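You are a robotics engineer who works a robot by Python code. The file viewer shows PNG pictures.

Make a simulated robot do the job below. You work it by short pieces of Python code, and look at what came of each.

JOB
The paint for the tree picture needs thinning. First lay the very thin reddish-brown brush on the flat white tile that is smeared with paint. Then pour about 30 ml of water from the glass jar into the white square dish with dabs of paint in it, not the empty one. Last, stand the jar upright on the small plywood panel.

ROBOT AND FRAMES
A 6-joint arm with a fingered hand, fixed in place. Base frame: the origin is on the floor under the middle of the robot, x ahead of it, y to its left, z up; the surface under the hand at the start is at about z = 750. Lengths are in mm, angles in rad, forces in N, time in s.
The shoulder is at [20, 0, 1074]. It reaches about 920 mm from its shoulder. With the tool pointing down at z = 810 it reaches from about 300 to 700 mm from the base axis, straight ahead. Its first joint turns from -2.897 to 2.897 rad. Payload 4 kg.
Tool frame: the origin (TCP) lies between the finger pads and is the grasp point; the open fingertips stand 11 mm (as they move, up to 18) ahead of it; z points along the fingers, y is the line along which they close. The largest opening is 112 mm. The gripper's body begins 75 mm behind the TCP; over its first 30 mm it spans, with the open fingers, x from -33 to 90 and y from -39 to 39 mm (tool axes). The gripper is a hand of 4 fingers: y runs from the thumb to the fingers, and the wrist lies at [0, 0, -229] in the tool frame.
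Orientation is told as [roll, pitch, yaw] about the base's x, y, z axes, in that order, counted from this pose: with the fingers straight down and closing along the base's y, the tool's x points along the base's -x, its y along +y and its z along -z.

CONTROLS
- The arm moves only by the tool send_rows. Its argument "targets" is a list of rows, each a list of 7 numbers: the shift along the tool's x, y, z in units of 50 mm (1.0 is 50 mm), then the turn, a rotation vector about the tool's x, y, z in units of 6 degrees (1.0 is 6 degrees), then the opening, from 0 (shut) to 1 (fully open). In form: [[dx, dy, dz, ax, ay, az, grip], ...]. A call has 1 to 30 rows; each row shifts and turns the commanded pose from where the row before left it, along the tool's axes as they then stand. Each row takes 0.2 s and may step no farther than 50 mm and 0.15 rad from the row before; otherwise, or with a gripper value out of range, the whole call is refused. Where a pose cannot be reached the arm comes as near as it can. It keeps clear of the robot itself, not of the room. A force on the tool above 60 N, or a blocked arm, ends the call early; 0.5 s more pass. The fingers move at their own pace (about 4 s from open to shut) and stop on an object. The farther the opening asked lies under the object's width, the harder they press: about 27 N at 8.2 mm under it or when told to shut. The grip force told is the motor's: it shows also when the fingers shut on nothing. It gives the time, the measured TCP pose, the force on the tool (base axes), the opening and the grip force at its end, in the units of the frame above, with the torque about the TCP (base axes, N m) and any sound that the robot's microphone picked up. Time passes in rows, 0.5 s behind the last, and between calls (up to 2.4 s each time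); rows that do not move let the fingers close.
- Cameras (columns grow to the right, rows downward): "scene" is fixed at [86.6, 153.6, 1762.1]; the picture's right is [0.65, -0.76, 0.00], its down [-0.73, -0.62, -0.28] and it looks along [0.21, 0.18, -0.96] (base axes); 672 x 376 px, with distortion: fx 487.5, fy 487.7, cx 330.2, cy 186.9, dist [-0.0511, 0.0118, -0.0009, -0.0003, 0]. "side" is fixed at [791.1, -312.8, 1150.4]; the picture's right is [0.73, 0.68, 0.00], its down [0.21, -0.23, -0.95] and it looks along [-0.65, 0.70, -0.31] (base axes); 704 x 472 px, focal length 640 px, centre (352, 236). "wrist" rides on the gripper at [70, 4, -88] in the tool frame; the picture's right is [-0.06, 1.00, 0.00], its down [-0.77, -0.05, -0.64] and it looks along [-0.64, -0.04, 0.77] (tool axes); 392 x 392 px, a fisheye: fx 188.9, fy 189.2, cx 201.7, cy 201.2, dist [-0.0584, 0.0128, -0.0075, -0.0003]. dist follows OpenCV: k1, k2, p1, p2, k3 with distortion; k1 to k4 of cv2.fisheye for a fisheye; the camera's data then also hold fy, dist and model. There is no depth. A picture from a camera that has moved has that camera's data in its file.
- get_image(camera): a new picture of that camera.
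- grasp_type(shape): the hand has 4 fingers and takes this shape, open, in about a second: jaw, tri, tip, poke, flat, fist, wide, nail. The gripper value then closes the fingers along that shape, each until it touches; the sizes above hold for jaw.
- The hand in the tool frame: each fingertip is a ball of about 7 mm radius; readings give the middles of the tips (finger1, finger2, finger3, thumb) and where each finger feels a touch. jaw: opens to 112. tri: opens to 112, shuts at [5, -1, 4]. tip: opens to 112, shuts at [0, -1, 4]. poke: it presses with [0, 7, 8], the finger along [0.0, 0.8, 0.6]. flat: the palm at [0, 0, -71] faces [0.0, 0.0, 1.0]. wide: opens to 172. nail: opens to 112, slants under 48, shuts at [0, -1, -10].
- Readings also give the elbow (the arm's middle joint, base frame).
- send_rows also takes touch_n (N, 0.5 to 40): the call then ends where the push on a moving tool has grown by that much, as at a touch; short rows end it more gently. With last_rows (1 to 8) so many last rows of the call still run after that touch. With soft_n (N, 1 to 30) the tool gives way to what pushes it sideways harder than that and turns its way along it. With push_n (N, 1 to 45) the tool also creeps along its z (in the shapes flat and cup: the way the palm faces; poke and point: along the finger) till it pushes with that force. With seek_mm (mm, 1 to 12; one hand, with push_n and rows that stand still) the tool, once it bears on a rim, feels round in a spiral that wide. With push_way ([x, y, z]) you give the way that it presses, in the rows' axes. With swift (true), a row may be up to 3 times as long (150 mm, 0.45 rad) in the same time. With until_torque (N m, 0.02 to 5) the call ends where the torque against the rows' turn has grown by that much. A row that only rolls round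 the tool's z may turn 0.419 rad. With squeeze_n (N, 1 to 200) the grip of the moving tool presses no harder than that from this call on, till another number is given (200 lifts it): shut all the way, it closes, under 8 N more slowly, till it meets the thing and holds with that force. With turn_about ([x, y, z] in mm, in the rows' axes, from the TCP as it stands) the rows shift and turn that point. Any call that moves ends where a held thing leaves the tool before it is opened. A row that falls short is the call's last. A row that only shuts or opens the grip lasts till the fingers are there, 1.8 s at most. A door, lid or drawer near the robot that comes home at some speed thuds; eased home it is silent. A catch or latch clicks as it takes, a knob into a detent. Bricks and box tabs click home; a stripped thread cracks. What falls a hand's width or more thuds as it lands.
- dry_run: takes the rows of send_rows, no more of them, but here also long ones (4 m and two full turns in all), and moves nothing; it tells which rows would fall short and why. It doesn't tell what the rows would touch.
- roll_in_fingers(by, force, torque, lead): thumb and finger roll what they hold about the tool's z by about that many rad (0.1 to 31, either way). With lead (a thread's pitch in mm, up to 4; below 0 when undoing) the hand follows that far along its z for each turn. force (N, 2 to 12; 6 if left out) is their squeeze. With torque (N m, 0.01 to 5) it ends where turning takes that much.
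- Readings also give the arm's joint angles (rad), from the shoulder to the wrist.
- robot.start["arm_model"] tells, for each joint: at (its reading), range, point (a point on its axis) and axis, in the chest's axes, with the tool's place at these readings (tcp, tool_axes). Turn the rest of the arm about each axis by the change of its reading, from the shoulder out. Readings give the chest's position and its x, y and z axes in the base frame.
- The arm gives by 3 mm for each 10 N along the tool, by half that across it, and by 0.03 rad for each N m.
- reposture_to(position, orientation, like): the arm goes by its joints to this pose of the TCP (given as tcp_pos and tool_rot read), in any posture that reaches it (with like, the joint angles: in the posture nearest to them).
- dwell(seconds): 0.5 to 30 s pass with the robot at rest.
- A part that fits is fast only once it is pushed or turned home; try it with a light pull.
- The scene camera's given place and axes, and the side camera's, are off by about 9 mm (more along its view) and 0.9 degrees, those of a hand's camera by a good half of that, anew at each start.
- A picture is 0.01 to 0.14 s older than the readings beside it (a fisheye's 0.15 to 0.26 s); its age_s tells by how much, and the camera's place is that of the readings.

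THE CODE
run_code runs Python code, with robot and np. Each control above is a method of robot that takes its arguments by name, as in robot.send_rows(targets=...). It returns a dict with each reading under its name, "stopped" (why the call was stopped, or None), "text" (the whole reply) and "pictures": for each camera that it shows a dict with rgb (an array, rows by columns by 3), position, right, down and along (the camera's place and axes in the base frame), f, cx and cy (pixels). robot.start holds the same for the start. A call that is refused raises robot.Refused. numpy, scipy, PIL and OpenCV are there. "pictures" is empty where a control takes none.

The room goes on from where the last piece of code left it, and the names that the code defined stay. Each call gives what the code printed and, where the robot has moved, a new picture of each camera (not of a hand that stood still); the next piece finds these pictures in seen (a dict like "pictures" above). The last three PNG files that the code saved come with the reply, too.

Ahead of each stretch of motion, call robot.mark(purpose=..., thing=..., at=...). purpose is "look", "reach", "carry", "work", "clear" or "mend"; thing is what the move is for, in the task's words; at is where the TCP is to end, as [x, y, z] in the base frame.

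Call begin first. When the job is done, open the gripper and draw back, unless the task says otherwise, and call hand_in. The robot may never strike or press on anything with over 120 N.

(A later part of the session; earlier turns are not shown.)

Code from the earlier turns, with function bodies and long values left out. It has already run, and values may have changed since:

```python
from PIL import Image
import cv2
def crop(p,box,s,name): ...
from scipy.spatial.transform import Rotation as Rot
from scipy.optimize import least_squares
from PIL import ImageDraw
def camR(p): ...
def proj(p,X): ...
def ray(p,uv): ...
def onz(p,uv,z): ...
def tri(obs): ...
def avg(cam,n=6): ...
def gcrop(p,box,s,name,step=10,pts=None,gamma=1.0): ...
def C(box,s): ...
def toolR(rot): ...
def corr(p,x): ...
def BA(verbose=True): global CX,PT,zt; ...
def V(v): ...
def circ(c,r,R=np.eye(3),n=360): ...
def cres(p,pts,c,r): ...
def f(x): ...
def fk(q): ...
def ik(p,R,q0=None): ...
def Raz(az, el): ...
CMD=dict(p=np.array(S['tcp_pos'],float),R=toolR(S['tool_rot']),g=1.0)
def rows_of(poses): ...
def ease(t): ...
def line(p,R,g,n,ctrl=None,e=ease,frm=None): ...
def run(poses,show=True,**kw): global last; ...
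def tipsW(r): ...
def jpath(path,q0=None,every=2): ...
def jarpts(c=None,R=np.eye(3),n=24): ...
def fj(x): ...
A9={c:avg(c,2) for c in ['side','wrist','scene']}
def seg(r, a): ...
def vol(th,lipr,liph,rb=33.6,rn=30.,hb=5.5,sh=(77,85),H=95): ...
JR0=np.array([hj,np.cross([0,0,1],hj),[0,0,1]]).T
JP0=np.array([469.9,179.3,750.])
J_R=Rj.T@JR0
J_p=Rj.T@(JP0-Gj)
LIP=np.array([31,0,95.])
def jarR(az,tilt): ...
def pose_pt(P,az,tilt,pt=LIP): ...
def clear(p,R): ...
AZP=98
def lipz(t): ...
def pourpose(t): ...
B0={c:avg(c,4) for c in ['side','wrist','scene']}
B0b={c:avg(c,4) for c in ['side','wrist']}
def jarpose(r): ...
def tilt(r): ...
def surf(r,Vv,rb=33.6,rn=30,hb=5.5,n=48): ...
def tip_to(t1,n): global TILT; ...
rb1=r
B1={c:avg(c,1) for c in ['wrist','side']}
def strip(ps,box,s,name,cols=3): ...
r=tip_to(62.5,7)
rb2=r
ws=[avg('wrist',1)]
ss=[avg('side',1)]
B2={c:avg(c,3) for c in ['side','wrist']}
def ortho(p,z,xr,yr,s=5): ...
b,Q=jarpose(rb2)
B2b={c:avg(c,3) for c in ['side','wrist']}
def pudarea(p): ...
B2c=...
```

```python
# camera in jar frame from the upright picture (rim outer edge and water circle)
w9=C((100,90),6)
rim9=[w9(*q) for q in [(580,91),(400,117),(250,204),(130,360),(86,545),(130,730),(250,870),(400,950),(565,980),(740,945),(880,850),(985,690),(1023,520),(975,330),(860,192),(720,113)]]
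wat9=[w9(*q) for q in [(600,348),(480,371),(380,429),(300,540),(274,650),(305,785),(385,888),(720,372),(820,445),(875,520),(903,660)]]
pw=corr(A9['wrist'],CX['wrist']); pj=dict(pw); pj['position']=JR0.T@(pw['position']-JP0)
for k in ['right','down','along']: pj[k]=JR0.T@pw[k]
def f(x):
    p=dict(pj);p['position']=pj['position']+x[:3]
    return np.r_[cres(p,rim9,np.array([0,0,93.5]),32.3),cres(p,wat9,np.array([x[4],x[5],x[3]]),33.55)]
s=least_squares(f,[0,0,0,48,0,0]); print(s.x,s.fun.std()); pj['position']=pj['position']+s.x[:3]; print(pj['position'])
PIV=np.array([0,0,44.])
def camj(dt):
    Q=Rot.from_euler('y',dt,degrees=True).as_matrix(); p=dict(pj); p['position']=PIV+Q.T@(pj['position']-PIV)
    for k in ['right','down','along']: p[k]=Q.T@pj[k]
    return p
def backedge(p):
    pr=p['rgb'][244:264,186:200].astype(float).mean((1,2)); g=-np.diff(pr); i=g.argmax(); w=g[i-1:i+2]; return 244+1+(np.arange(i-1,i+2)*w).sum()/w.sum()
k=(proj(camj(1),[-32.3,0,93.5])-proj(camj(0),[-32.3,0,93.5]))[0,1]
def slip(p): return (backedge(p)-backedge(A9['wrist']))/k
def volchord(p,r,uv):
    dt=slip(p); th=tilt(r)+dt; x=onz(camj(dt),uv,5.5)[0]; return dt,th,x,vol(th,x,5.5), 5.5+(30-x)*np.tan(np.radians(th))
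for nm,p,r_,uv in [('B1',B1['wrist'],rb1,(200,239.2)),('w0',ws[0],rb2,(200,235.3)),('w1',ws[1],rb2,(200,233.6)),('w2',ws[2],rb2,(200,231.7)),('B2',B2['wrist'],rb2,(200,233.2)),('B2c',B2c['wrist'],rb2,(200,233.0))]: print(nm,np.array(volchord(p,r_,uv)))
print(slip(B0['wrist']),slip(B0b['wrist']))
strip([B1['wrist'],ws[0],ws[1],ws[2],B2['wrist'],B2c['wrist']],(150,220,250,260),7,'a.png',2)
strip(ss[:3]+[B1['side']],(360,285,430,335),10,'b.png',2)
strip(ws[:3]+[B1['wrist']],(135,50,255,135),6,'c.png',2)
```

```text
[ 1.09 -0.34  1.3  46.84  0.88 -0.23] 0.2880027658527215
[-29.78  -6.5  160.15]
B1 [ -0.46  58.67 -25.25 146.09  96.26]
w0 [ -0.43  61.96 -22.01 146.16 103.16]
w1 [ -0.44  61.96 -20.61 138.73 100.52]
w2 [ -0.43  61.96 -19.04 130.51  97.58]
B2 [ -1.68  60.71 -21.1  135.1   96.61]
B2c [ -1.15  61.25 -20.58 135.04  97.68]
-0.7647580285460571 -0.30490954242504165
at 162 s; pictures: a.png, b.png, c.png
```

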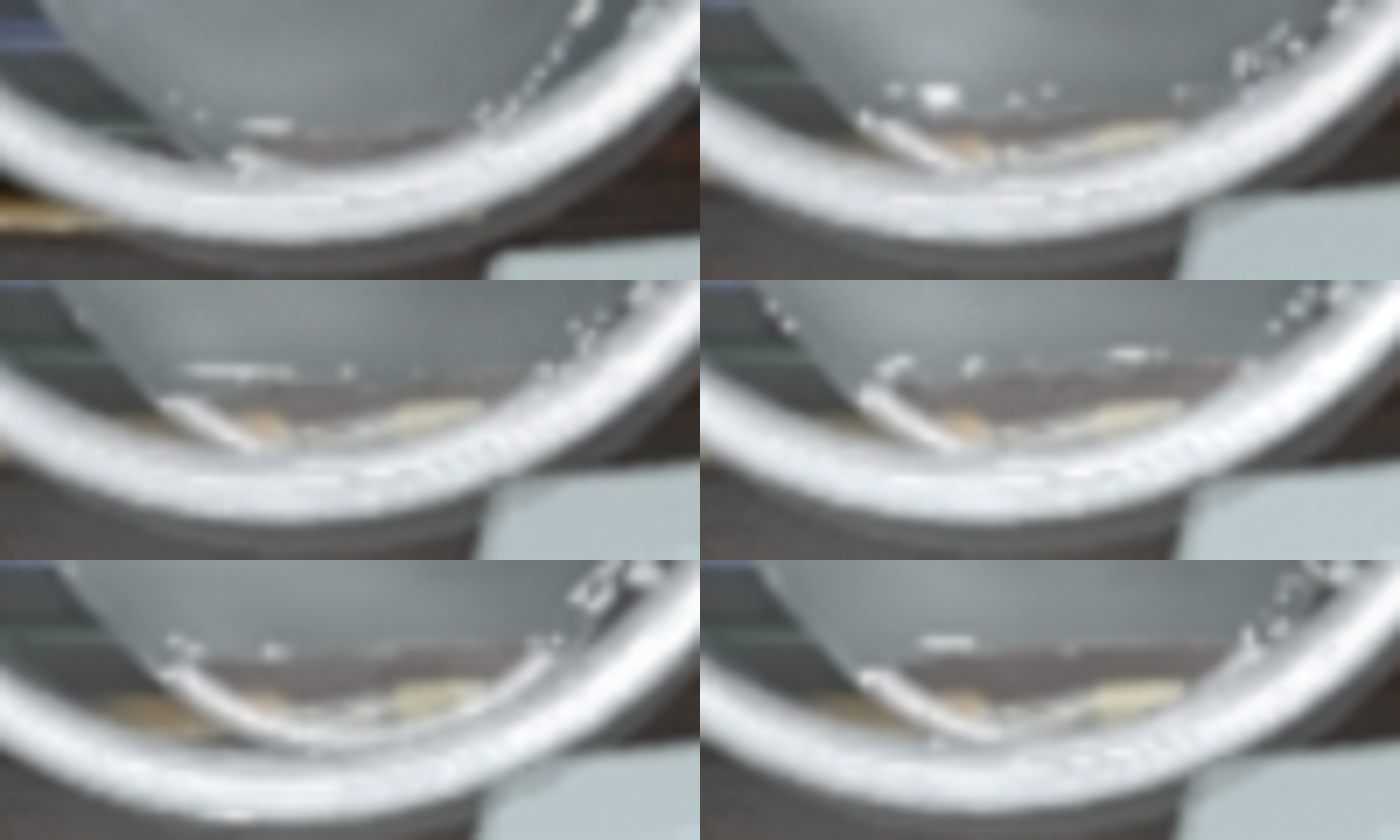

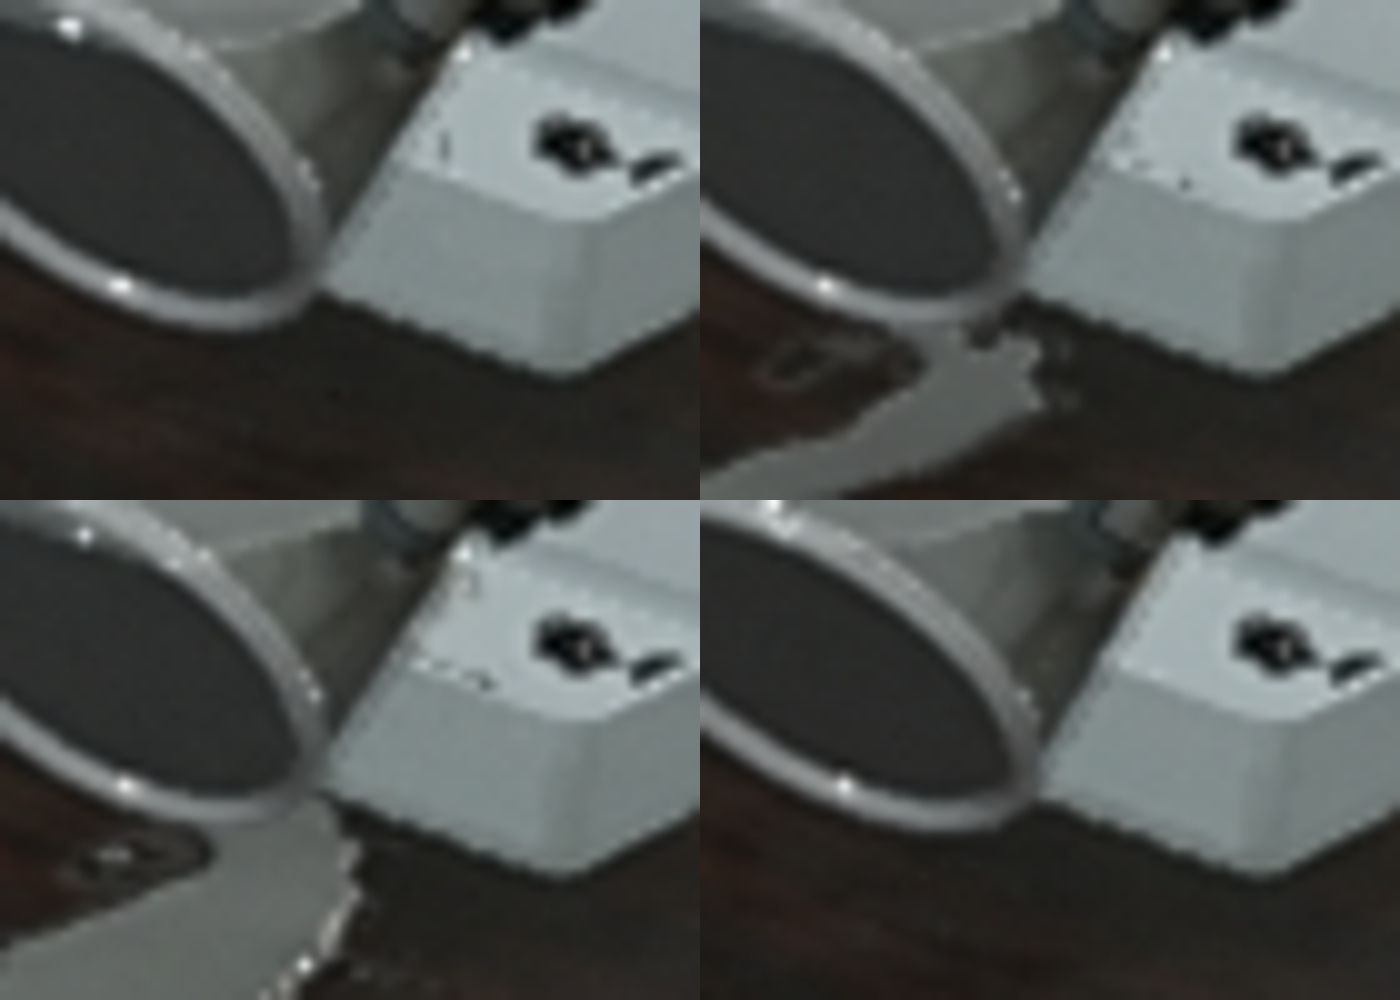

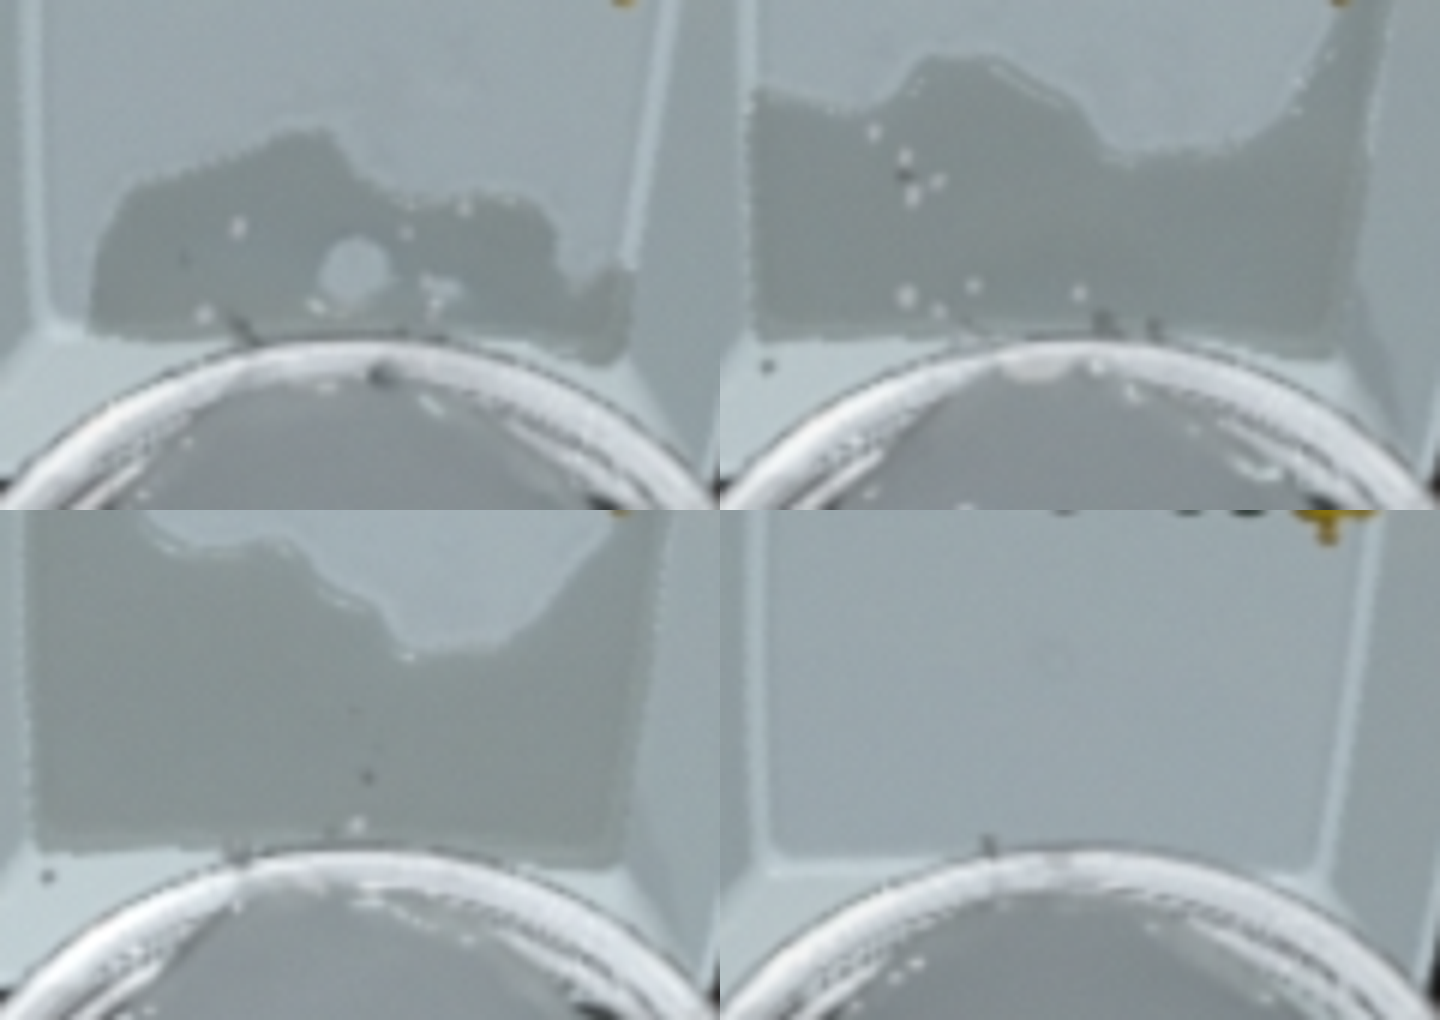

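```python
DC=np.mean([PT[k] for k in ['D1','D2','D3','D4']],0); print(DC,[PT[k] for k in ['D1','D2','D3','D4']])
DC=np.array([262.7,387.4,781.]); AZD=134; hd=np.array([np.cos(np.radians(AZD)),np.sin(np.radians(AZD)),0])
EDGE=np.array([36.,0,0]); E1=DC-hd*53+[0,0,2.5]
E0=CMD['p']+CMD['R']@(J_p+J_R@EDGE); print(E0,E1)
cs=[PT[k] for k in ['D1','D2','D3','D4','D1']]; RIM=np.vstack([np.linspace(a,b,60) for a,b in zip(cs,cs[1:])]); RIM[:,2]=781
from scipy.spatial import cKDTree
TR=cKDTree(np.vstack([RIM,circ([343.5,418,784],16,n=30)]))
JS2=np.vstack([circ([0,0,h],np.interp(h,[77,85],[36.3,32.5]),n=120) for h in np.linspace(0,95,48)])
def clear2(p,R): return round(float(TR.query(p+(J_p+JS2@J_R.T)@R.T)[0].min()),1)
n=20; path=[]
for i in range(1,n+1):
    s=ease(i/n); cp=[E0,E0+[0,0,30],E1+[-8,-20,14],E1]
    while len(cp)>1: cp=[a+(b-a)*s for a,b in zip(cp,cp[1:])]
    t=62.5+(54-62.5)*ease(min(1,i/8)); az=AZP+(AZD-AZP)*ease(np.clip((i-3)/(n-3),0,1))
    path.append((*pose_pt(cp[0],az,t,EDGE),0.0))
print([clear2(p,R) for p,R,g in path],[clear2(*pose_pt(E1,AZD,t,EDGE)) for t in [58,62,66,70]])
print(robot.dry_run(targets=rows_of(path+[(*pose_pt(E1,AZD,70,EDGE),0.0)]))['text'])
assert min(clear2(p,R) for p,R,g in path)>4
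robot.mark(purpose='mend',thing='glass jar over the dish with dabs of paint',at=path[-1][0].tolist())
r=run(path); rb3=r; TILT=54
B3={c:avg(c,2) for c in ['side','wrist','scene']}
b,Q=jarpose(r); print('tilt',tilt(r),slip(B3['wrist']),'lip',b+Q@LIP,'edge',b+Q@EDGE)
L=b+Q@LIP;E=b+Q@EDGE
pts=np.vstack([RIM[::6],[np.r_[L[:2],z] for z in np.linspace(753,L[2],8)],[E]])
gcrop(B3['wrist'],(70,0,330,280),5,'a.png',10,pts=proj(corr(B3['wrist'],CX['wrist']),pts))
gcrop(B3['side'],(335,220,485,355),9,'b.png',10,pts=proj(V('side'),np.vstack([pts,jarpts(b,Q)])))
```

```text
[262.75 387.45 780.47] [array([213.67, 338.46, 780.13]), array([214.02, 438.22, 780.29]), array([311.72, 436.44, 780.64]), array([311.58, 336.65, 780.83])]
[275.41 290.84 770.32] [299.52 349.27 783.5 ]
[12.6, 14.7, 17.8, 21.2, 24.5, 26.9, 28.1, 27.9, 26.4, 23.7, 19.9, 15.6, 11.9, 9.4, 7.8, 6.7, 5.9, 5.3, 4.9, 4.6] [4.8, 4.9, 5.0, 5.1]
every row is in reach
fingertips at the last pose, as now bent (base frame): [[295.0, 410.0, 826.0], [309.0, 399.0, 832.0], [319.0, 383.0, 838.0], [251.0, 343.0, 833.0]]
clock: 166.7
tcp_pos: [291.9, 360.2, 841.7]
tool_rot: [0.002, -0.033, -0.808]
contact_force: [0.6, -0.2, -2.9]
wrist_torque: [0.03, 0.01, 0.0]
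finger_gap: 63.1
grip_force: 23.7
shape: jaw
fingertips: [[19.6, 37.1, 4.0], [-0.1, 39.9, 3.4], [-19.6, 36.9, 3.9], [0.0, -39.4, 2.8]]
touch: [[19.3, 34.5, 4.2], [0.3, 36.2, 4.1], [-18.8, 33.1, 3.7], [0.5, -35.8, 4.5]]
joint angles: [-0.949, 0.757, 0.0, 1.963, 0.035, 0.426, 0.171]
elbow: [189.8, 239.8, 1331.6]
joints allow a turn about the tool's z of: [2.793, -3.142]
chest position: [-0.1, 0.1, 1074.4]
chest axes: [[1.0, 0.0, 0.0], [0.0, 1.0, 0.0], [0.0, 0.0, 1.0]]
stopped None err [ 1.94 -0.05  0.21] [-0.1   0.11  0.29]
tilt 53.97316821941154 -1.1704874035688912 lip [251.79 404.1  842.4 ] edge [302.63 350.48 782.48]
at 167 s; pictures: scene, wrist, side, a.png, b.png
```

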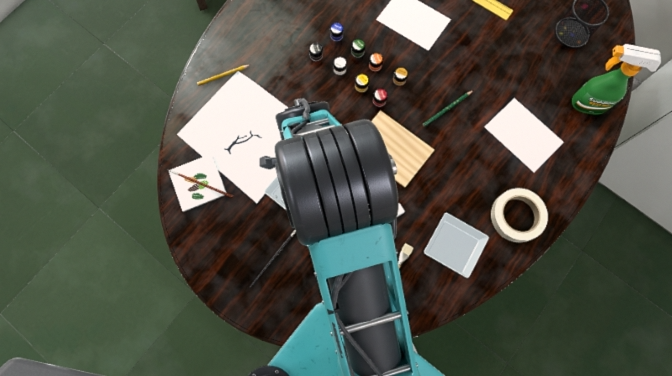

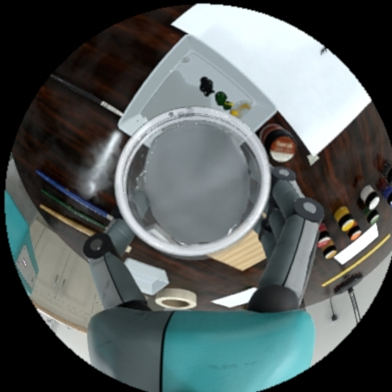

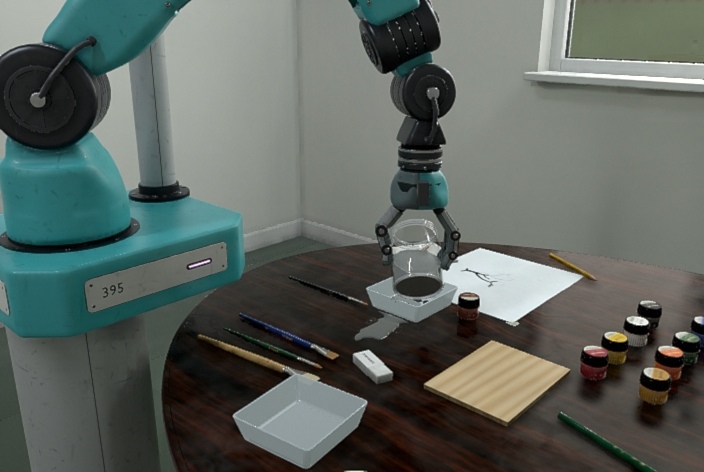

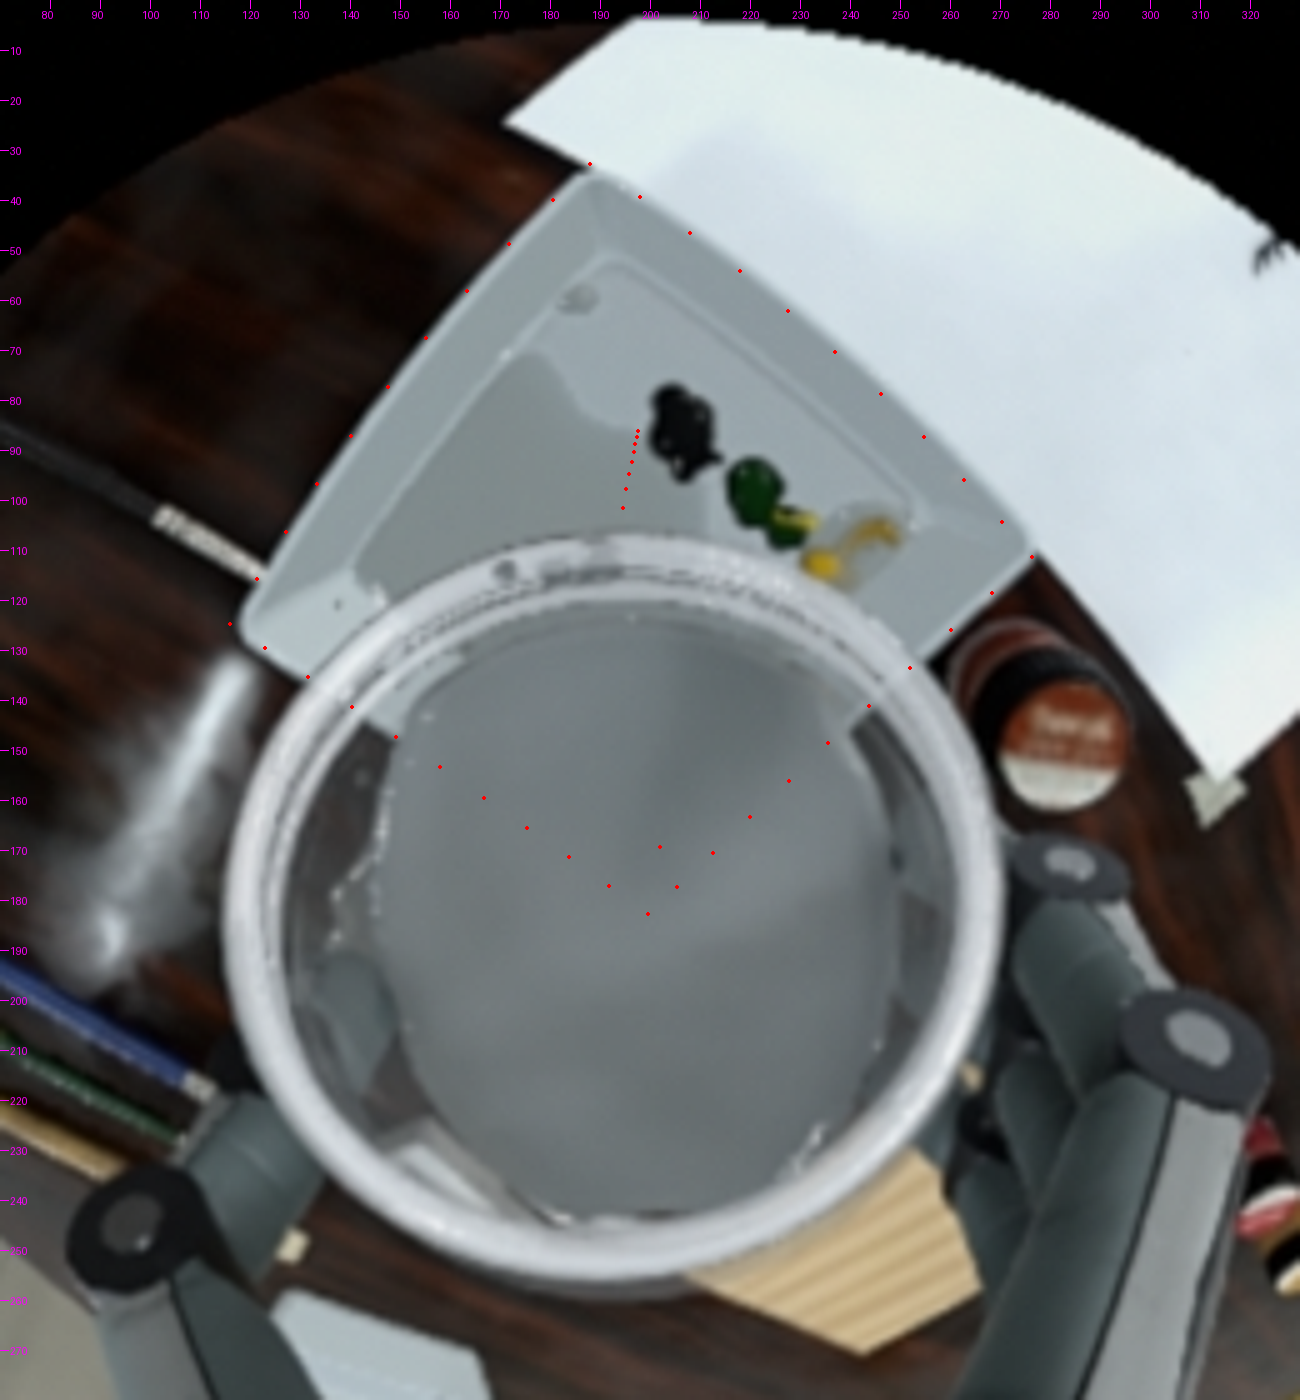

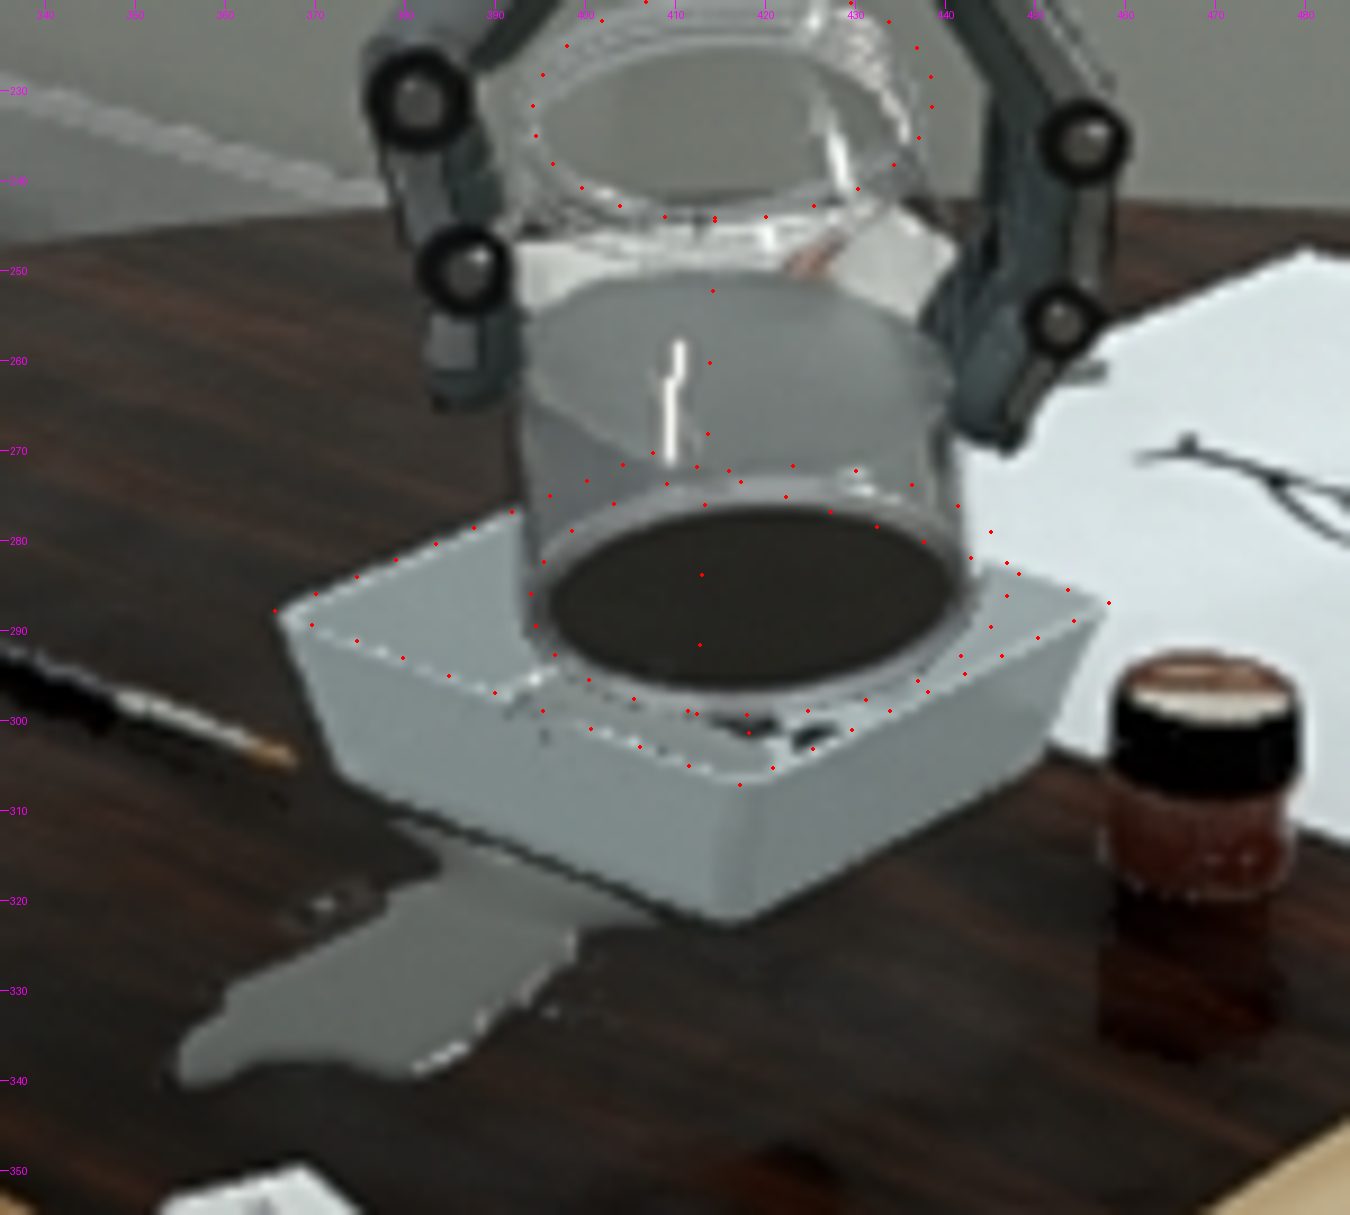

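```python
def tip2(t1,n):
    global TILT
    path=[(*pose_pt(E1,AZD,TILT+(t1-TILT)*ease(i/n),EDGE),0.0) for i in range(1,n+1)]
    robot.mark(purpose='work',thing='water from the glass jar into the white square dish with dabs of paint',at=path[-1][0].tolist())
    r=run(path,show=False); TILT=t1; print('tilt',tilt(r),r['clock'],r['contact_force']); return r
print([(t,round(vol(t,30,95+1/np.cos(np.radians(t))),1)) for t in [61,62,63,64,65,66,67]])
r=tip2(65.3,12); rb4=r
ws=[avg('wrist',1)];ss=[avg('side',1)]
d=robot.dwell(seconds=0.5); ws.append(avg('wrist',1)); ss.append(avg('side',1))
print([slip(w) for w in ws])
strip(ws,(90,0,300,265),3.4,'a.png',2); strip(ss,(345,220,485,350),5,'b.png',2)
```

```text
[(61, np.float64(134.7)), (62, np.float64(129.0)), (63, np.float64(123.4)), (64, np.float64(117.8)), (65, np.float64(112.3)), (66, np.float64(106.9)), (67, np.float64(101.5))]
stopped None err [0.64 0.38 1.38] [0.3  0.12 0.29]
tilt 65.26217655735162 169.9 [-0.2, 0.0, -2.6]
[np.float64(-1.1206540152547144), np.float64(0.5967354976551427)]
at 171 s; pictures: scene, wrist, side, a.png, b.png
```

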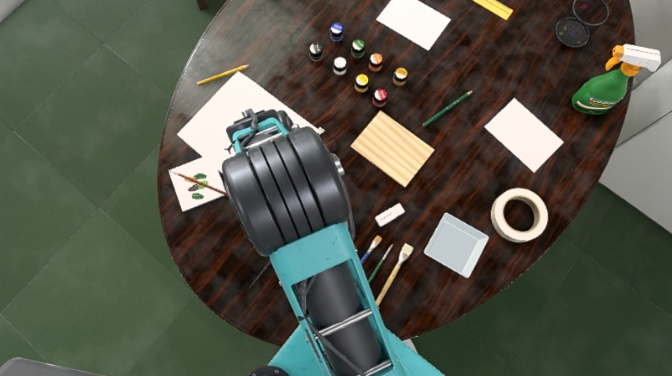

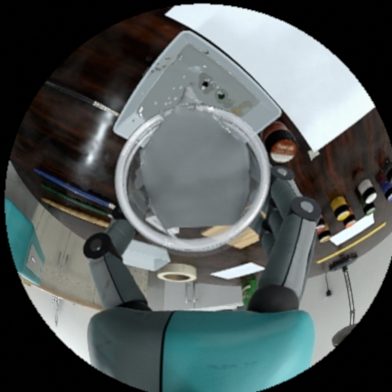

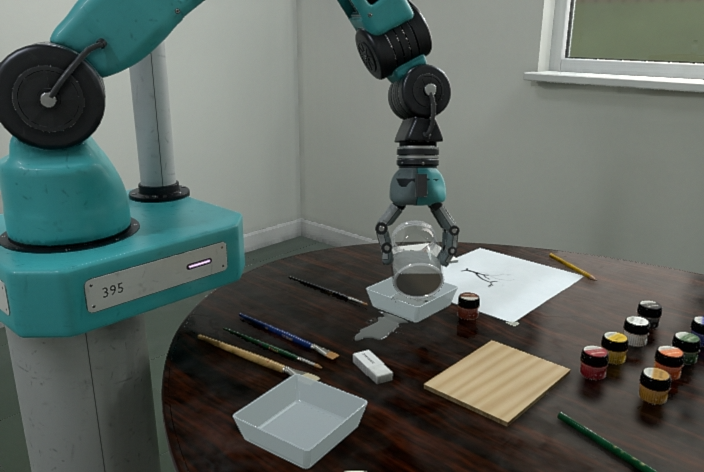

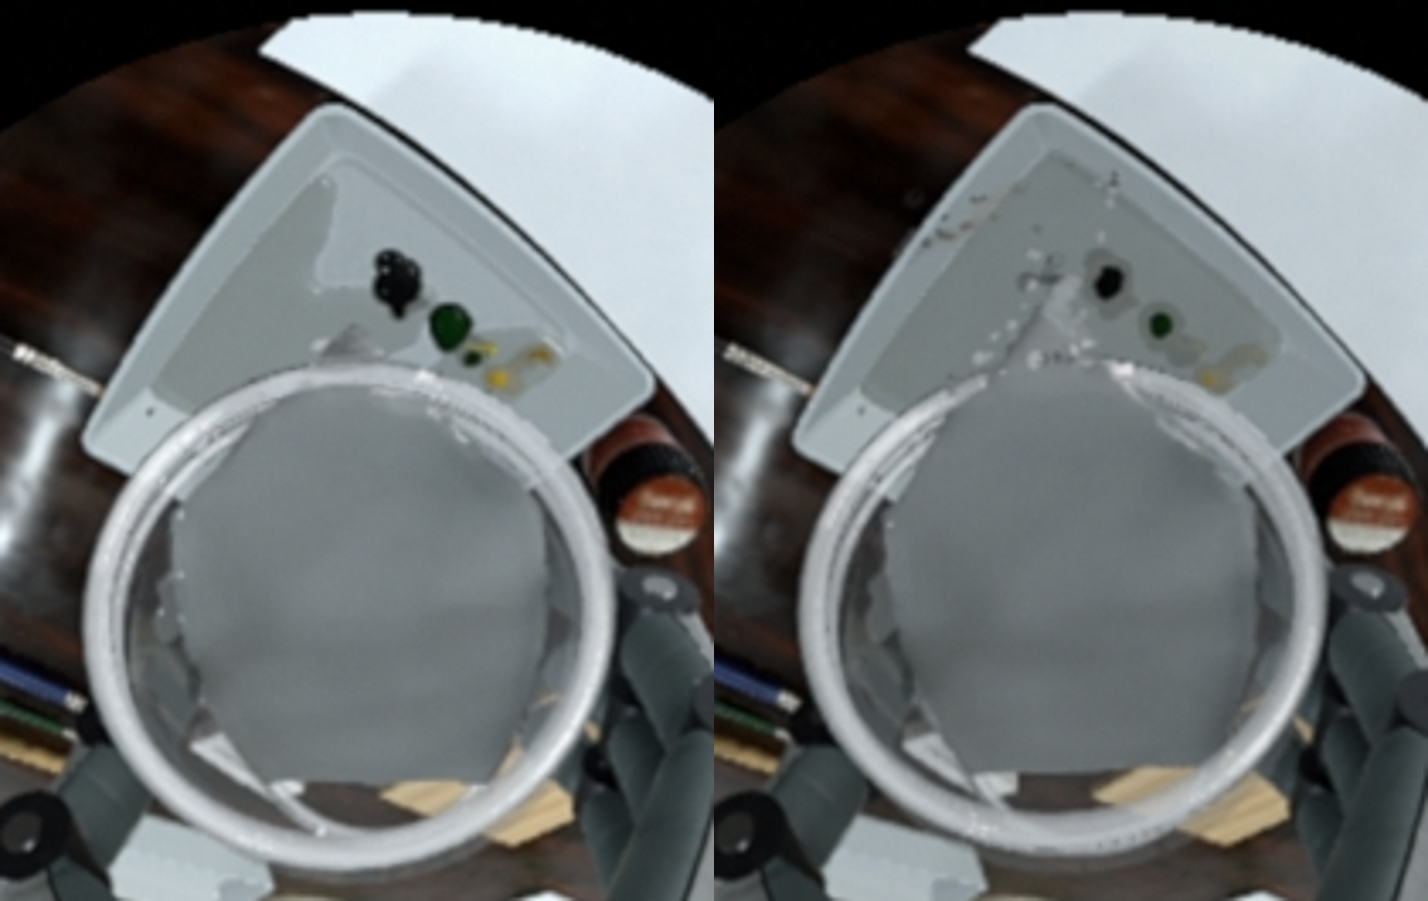

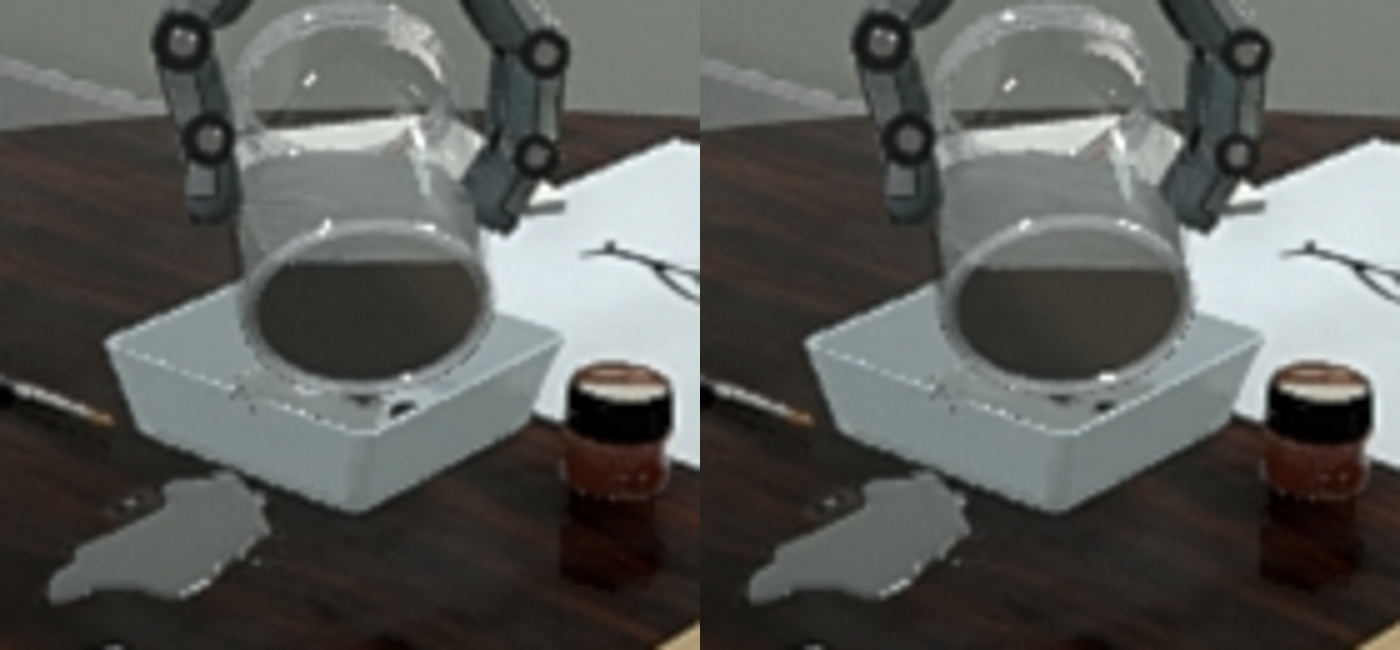

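```python
w_last=seen['wrist']
r=tip2(59,6); rb5=r
ws2=[w_last,avg('wrist',1)];ss2=[avg('side',1)]
d=robot.dwell(seconds=3); 
B5={c:avg(c,2) for c in ['side','wrist']}; ws2.append(B5['wrist']); ss2.append(B5['side'])
print([slip(w) for w in ws2],d['mean force'])
strip(ws2[:2],(90,0,300,265),3.4,'a.png',2); strip(ss2,(345,220,485,350),5,'b.png',2)
gcrop(B5['wrist'],(90,10,300,265),5.5,'c.png',10)
```

```text
stopped None err [-0.09  0.25 -0.11] [-0.09  0.01  0.18]
tilt 59.07245794352074 172.4 [0.1, 0.2, -3.2]
[np.float64(0.5956472198535252), np.float64(0.5744897049933778), np.float64(0.5800483073778411)] [0.01, -0.09, -2.83]
at 176 s; pictures: scene, wrist, side, a.png, b.png, c.png
```

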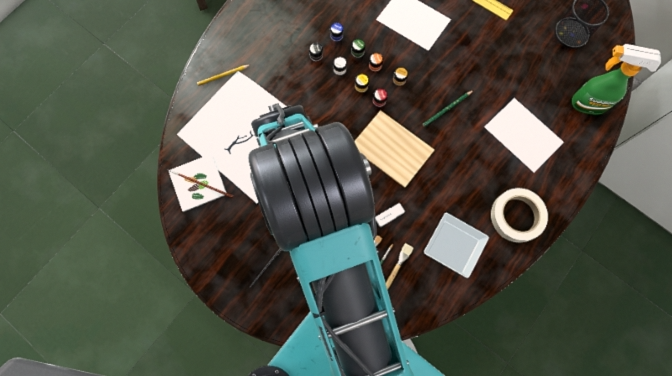

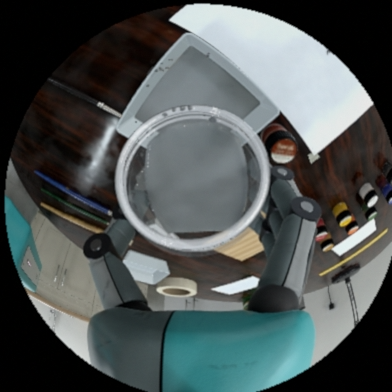

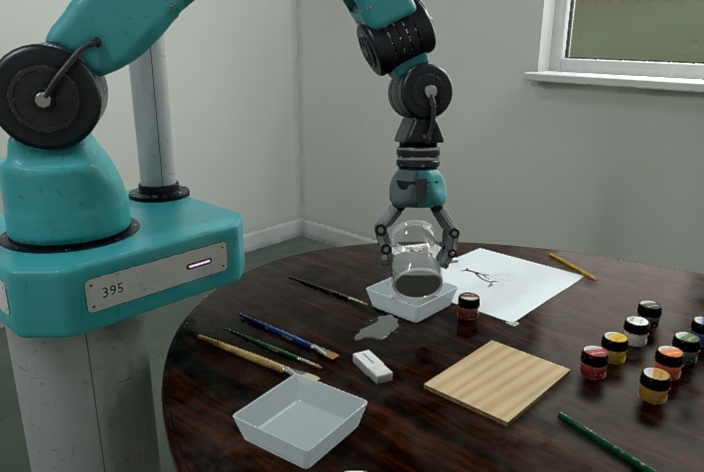

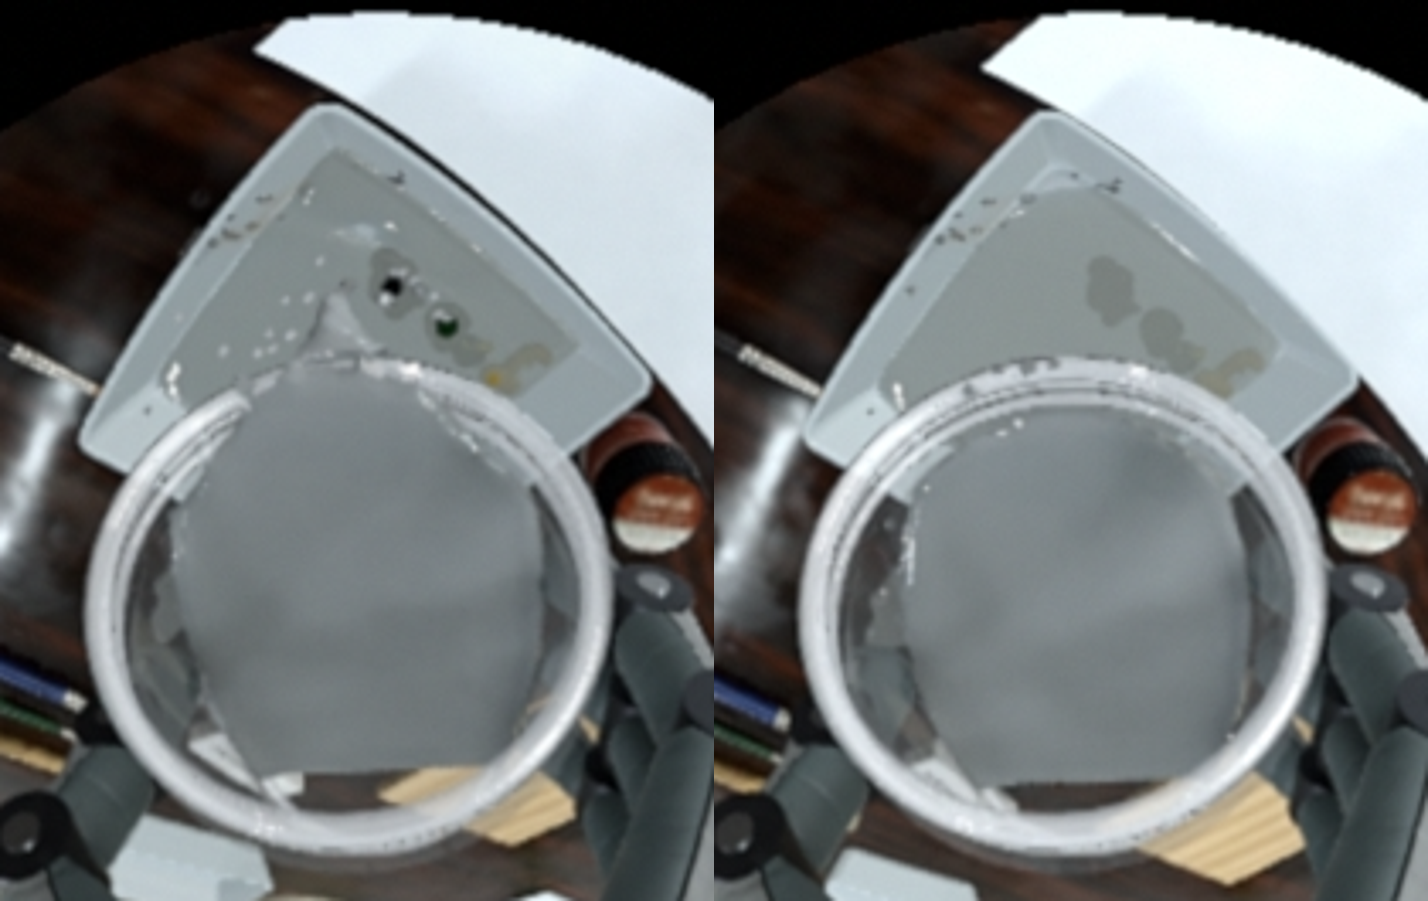

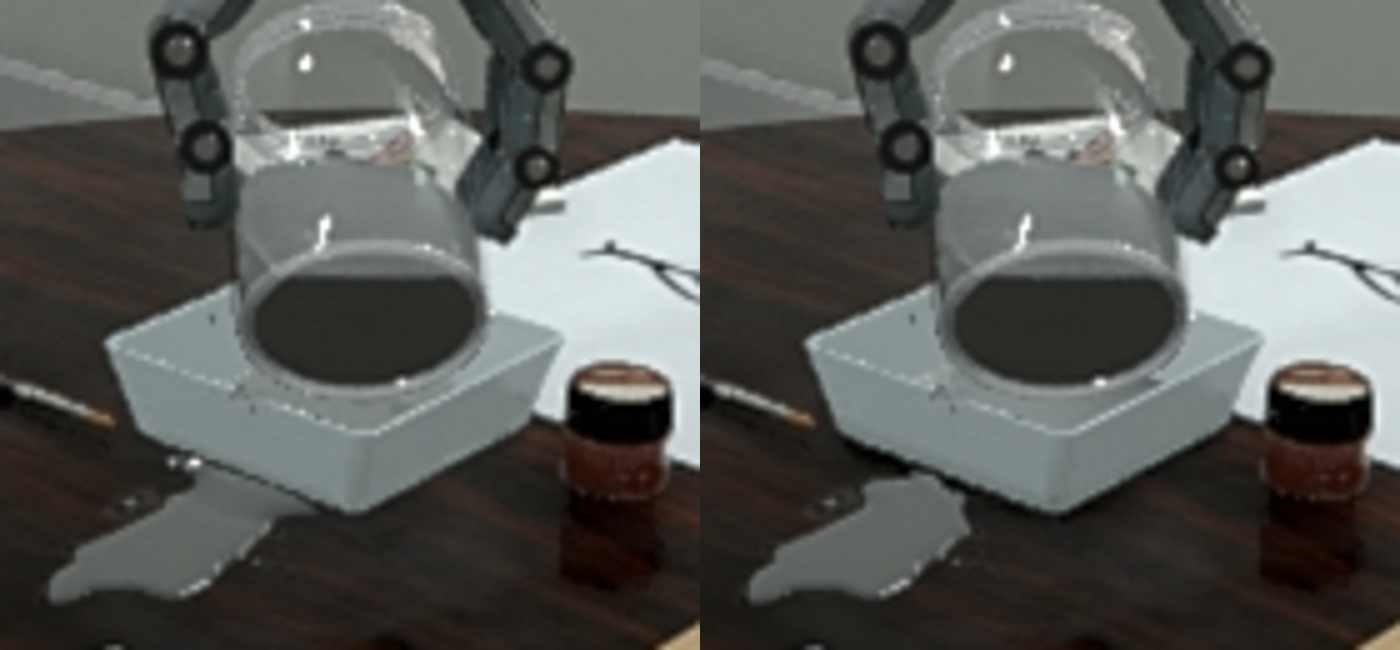

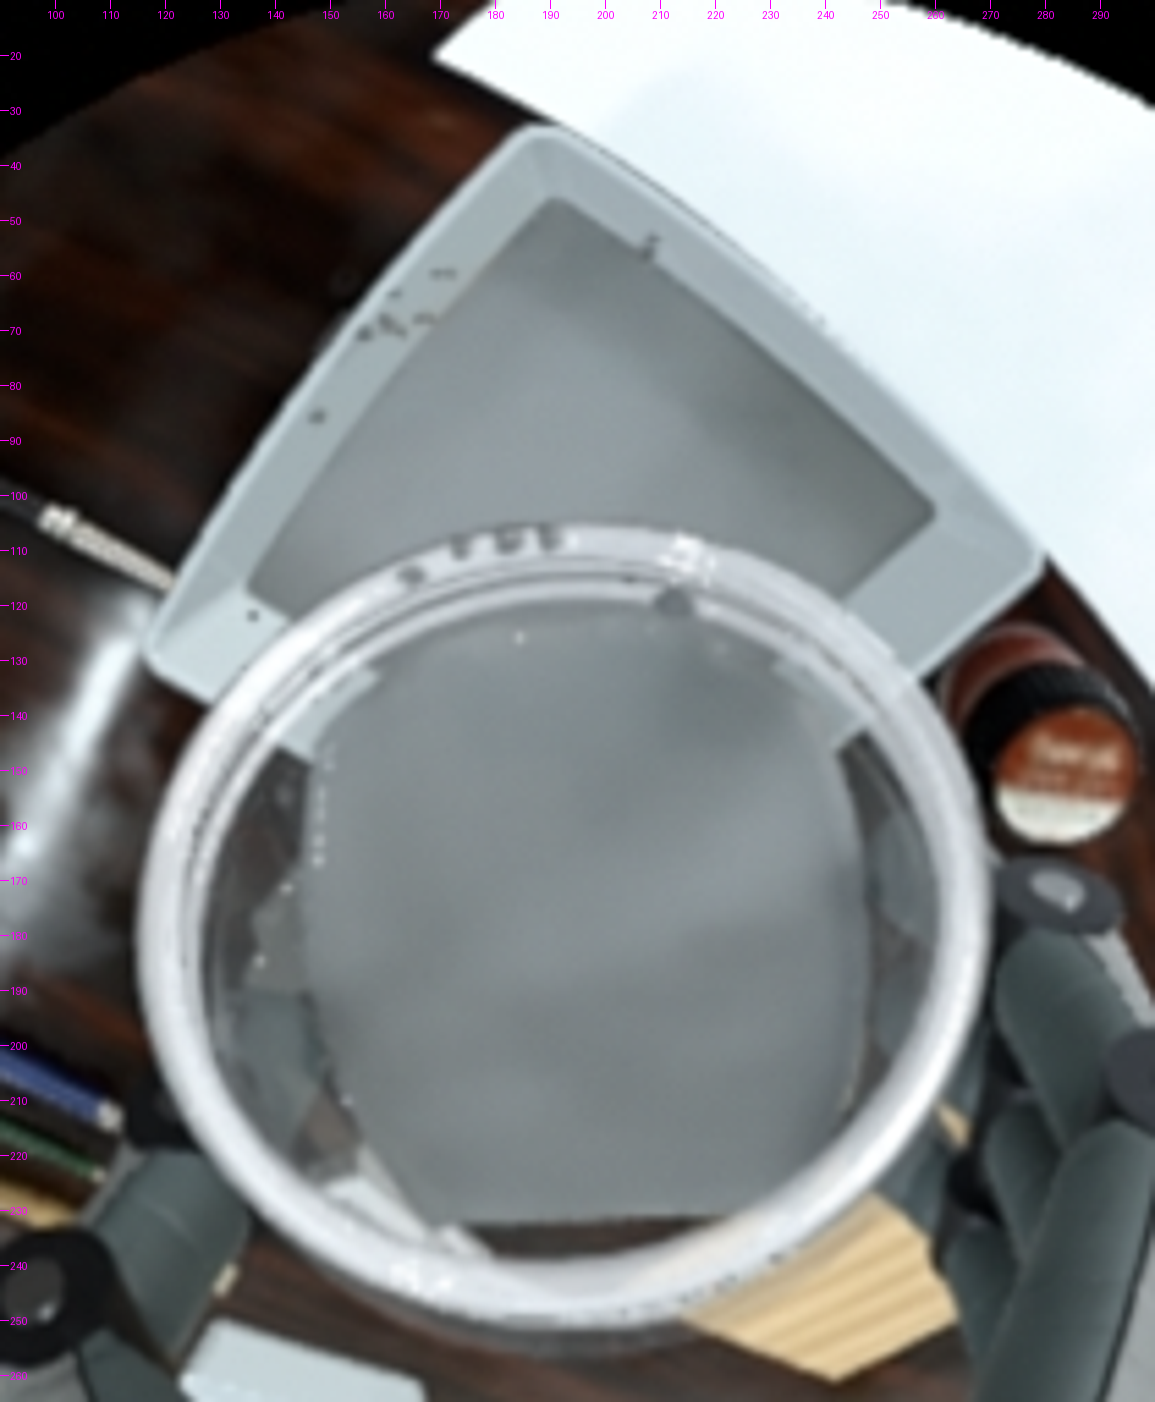

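```python
Wt5=[robot.dwell(seconds=25)['mean force'] for i in range(2)]; print(Wt5)
B6={c:avg(c,3) for c in ['side','wrist']}
def chordv(p):
    pr=p['rgb'][222:238,196:204].astype(float).mean((1,2)); g=-np.diff(pr); i=g.argmax(); w=g[i-1:i+2]; return 222+1+(np.arange(i-1,i+2)*w).sum()/w.sum()
for p,r_ in [(B2c['wrist'],rb2),(B5['wrist'],rb5),(B6['wrist'],rb5)]: print(chordv(p),np.array(volchord(p,r_,(200,chordv(p)))))
print('B3',np.array(volchord(B3['wrist'],rb3,(200,243.3))))
gcrop(B6['wrist'],(110,20,290,140),8,'a.png',10)
gcrop(B3['wrist'],(110,20,290,140),8,'b.png',10)
gcrop(B6['side'],(345,220,485,350),8,'c.png',10)
```

```text
[[-0.03, 0.02, -2.73], [-0.01, 0.0, -2.76]]
233.68842729970328 [ -1.15  61.25 -21.15 138.01  98.72]
231.99255014326647 [  0.58  59.65 -18.62 117.89  88.55]
232.64399341744377 [ -0.8   58.28 -20.06 118.82  86.47]
B3 [ -1.17  52.8  -29.11 135.84  83.38]
at 226 s; pictures: scene, wrist, side, a.png, b.png, c.png
```

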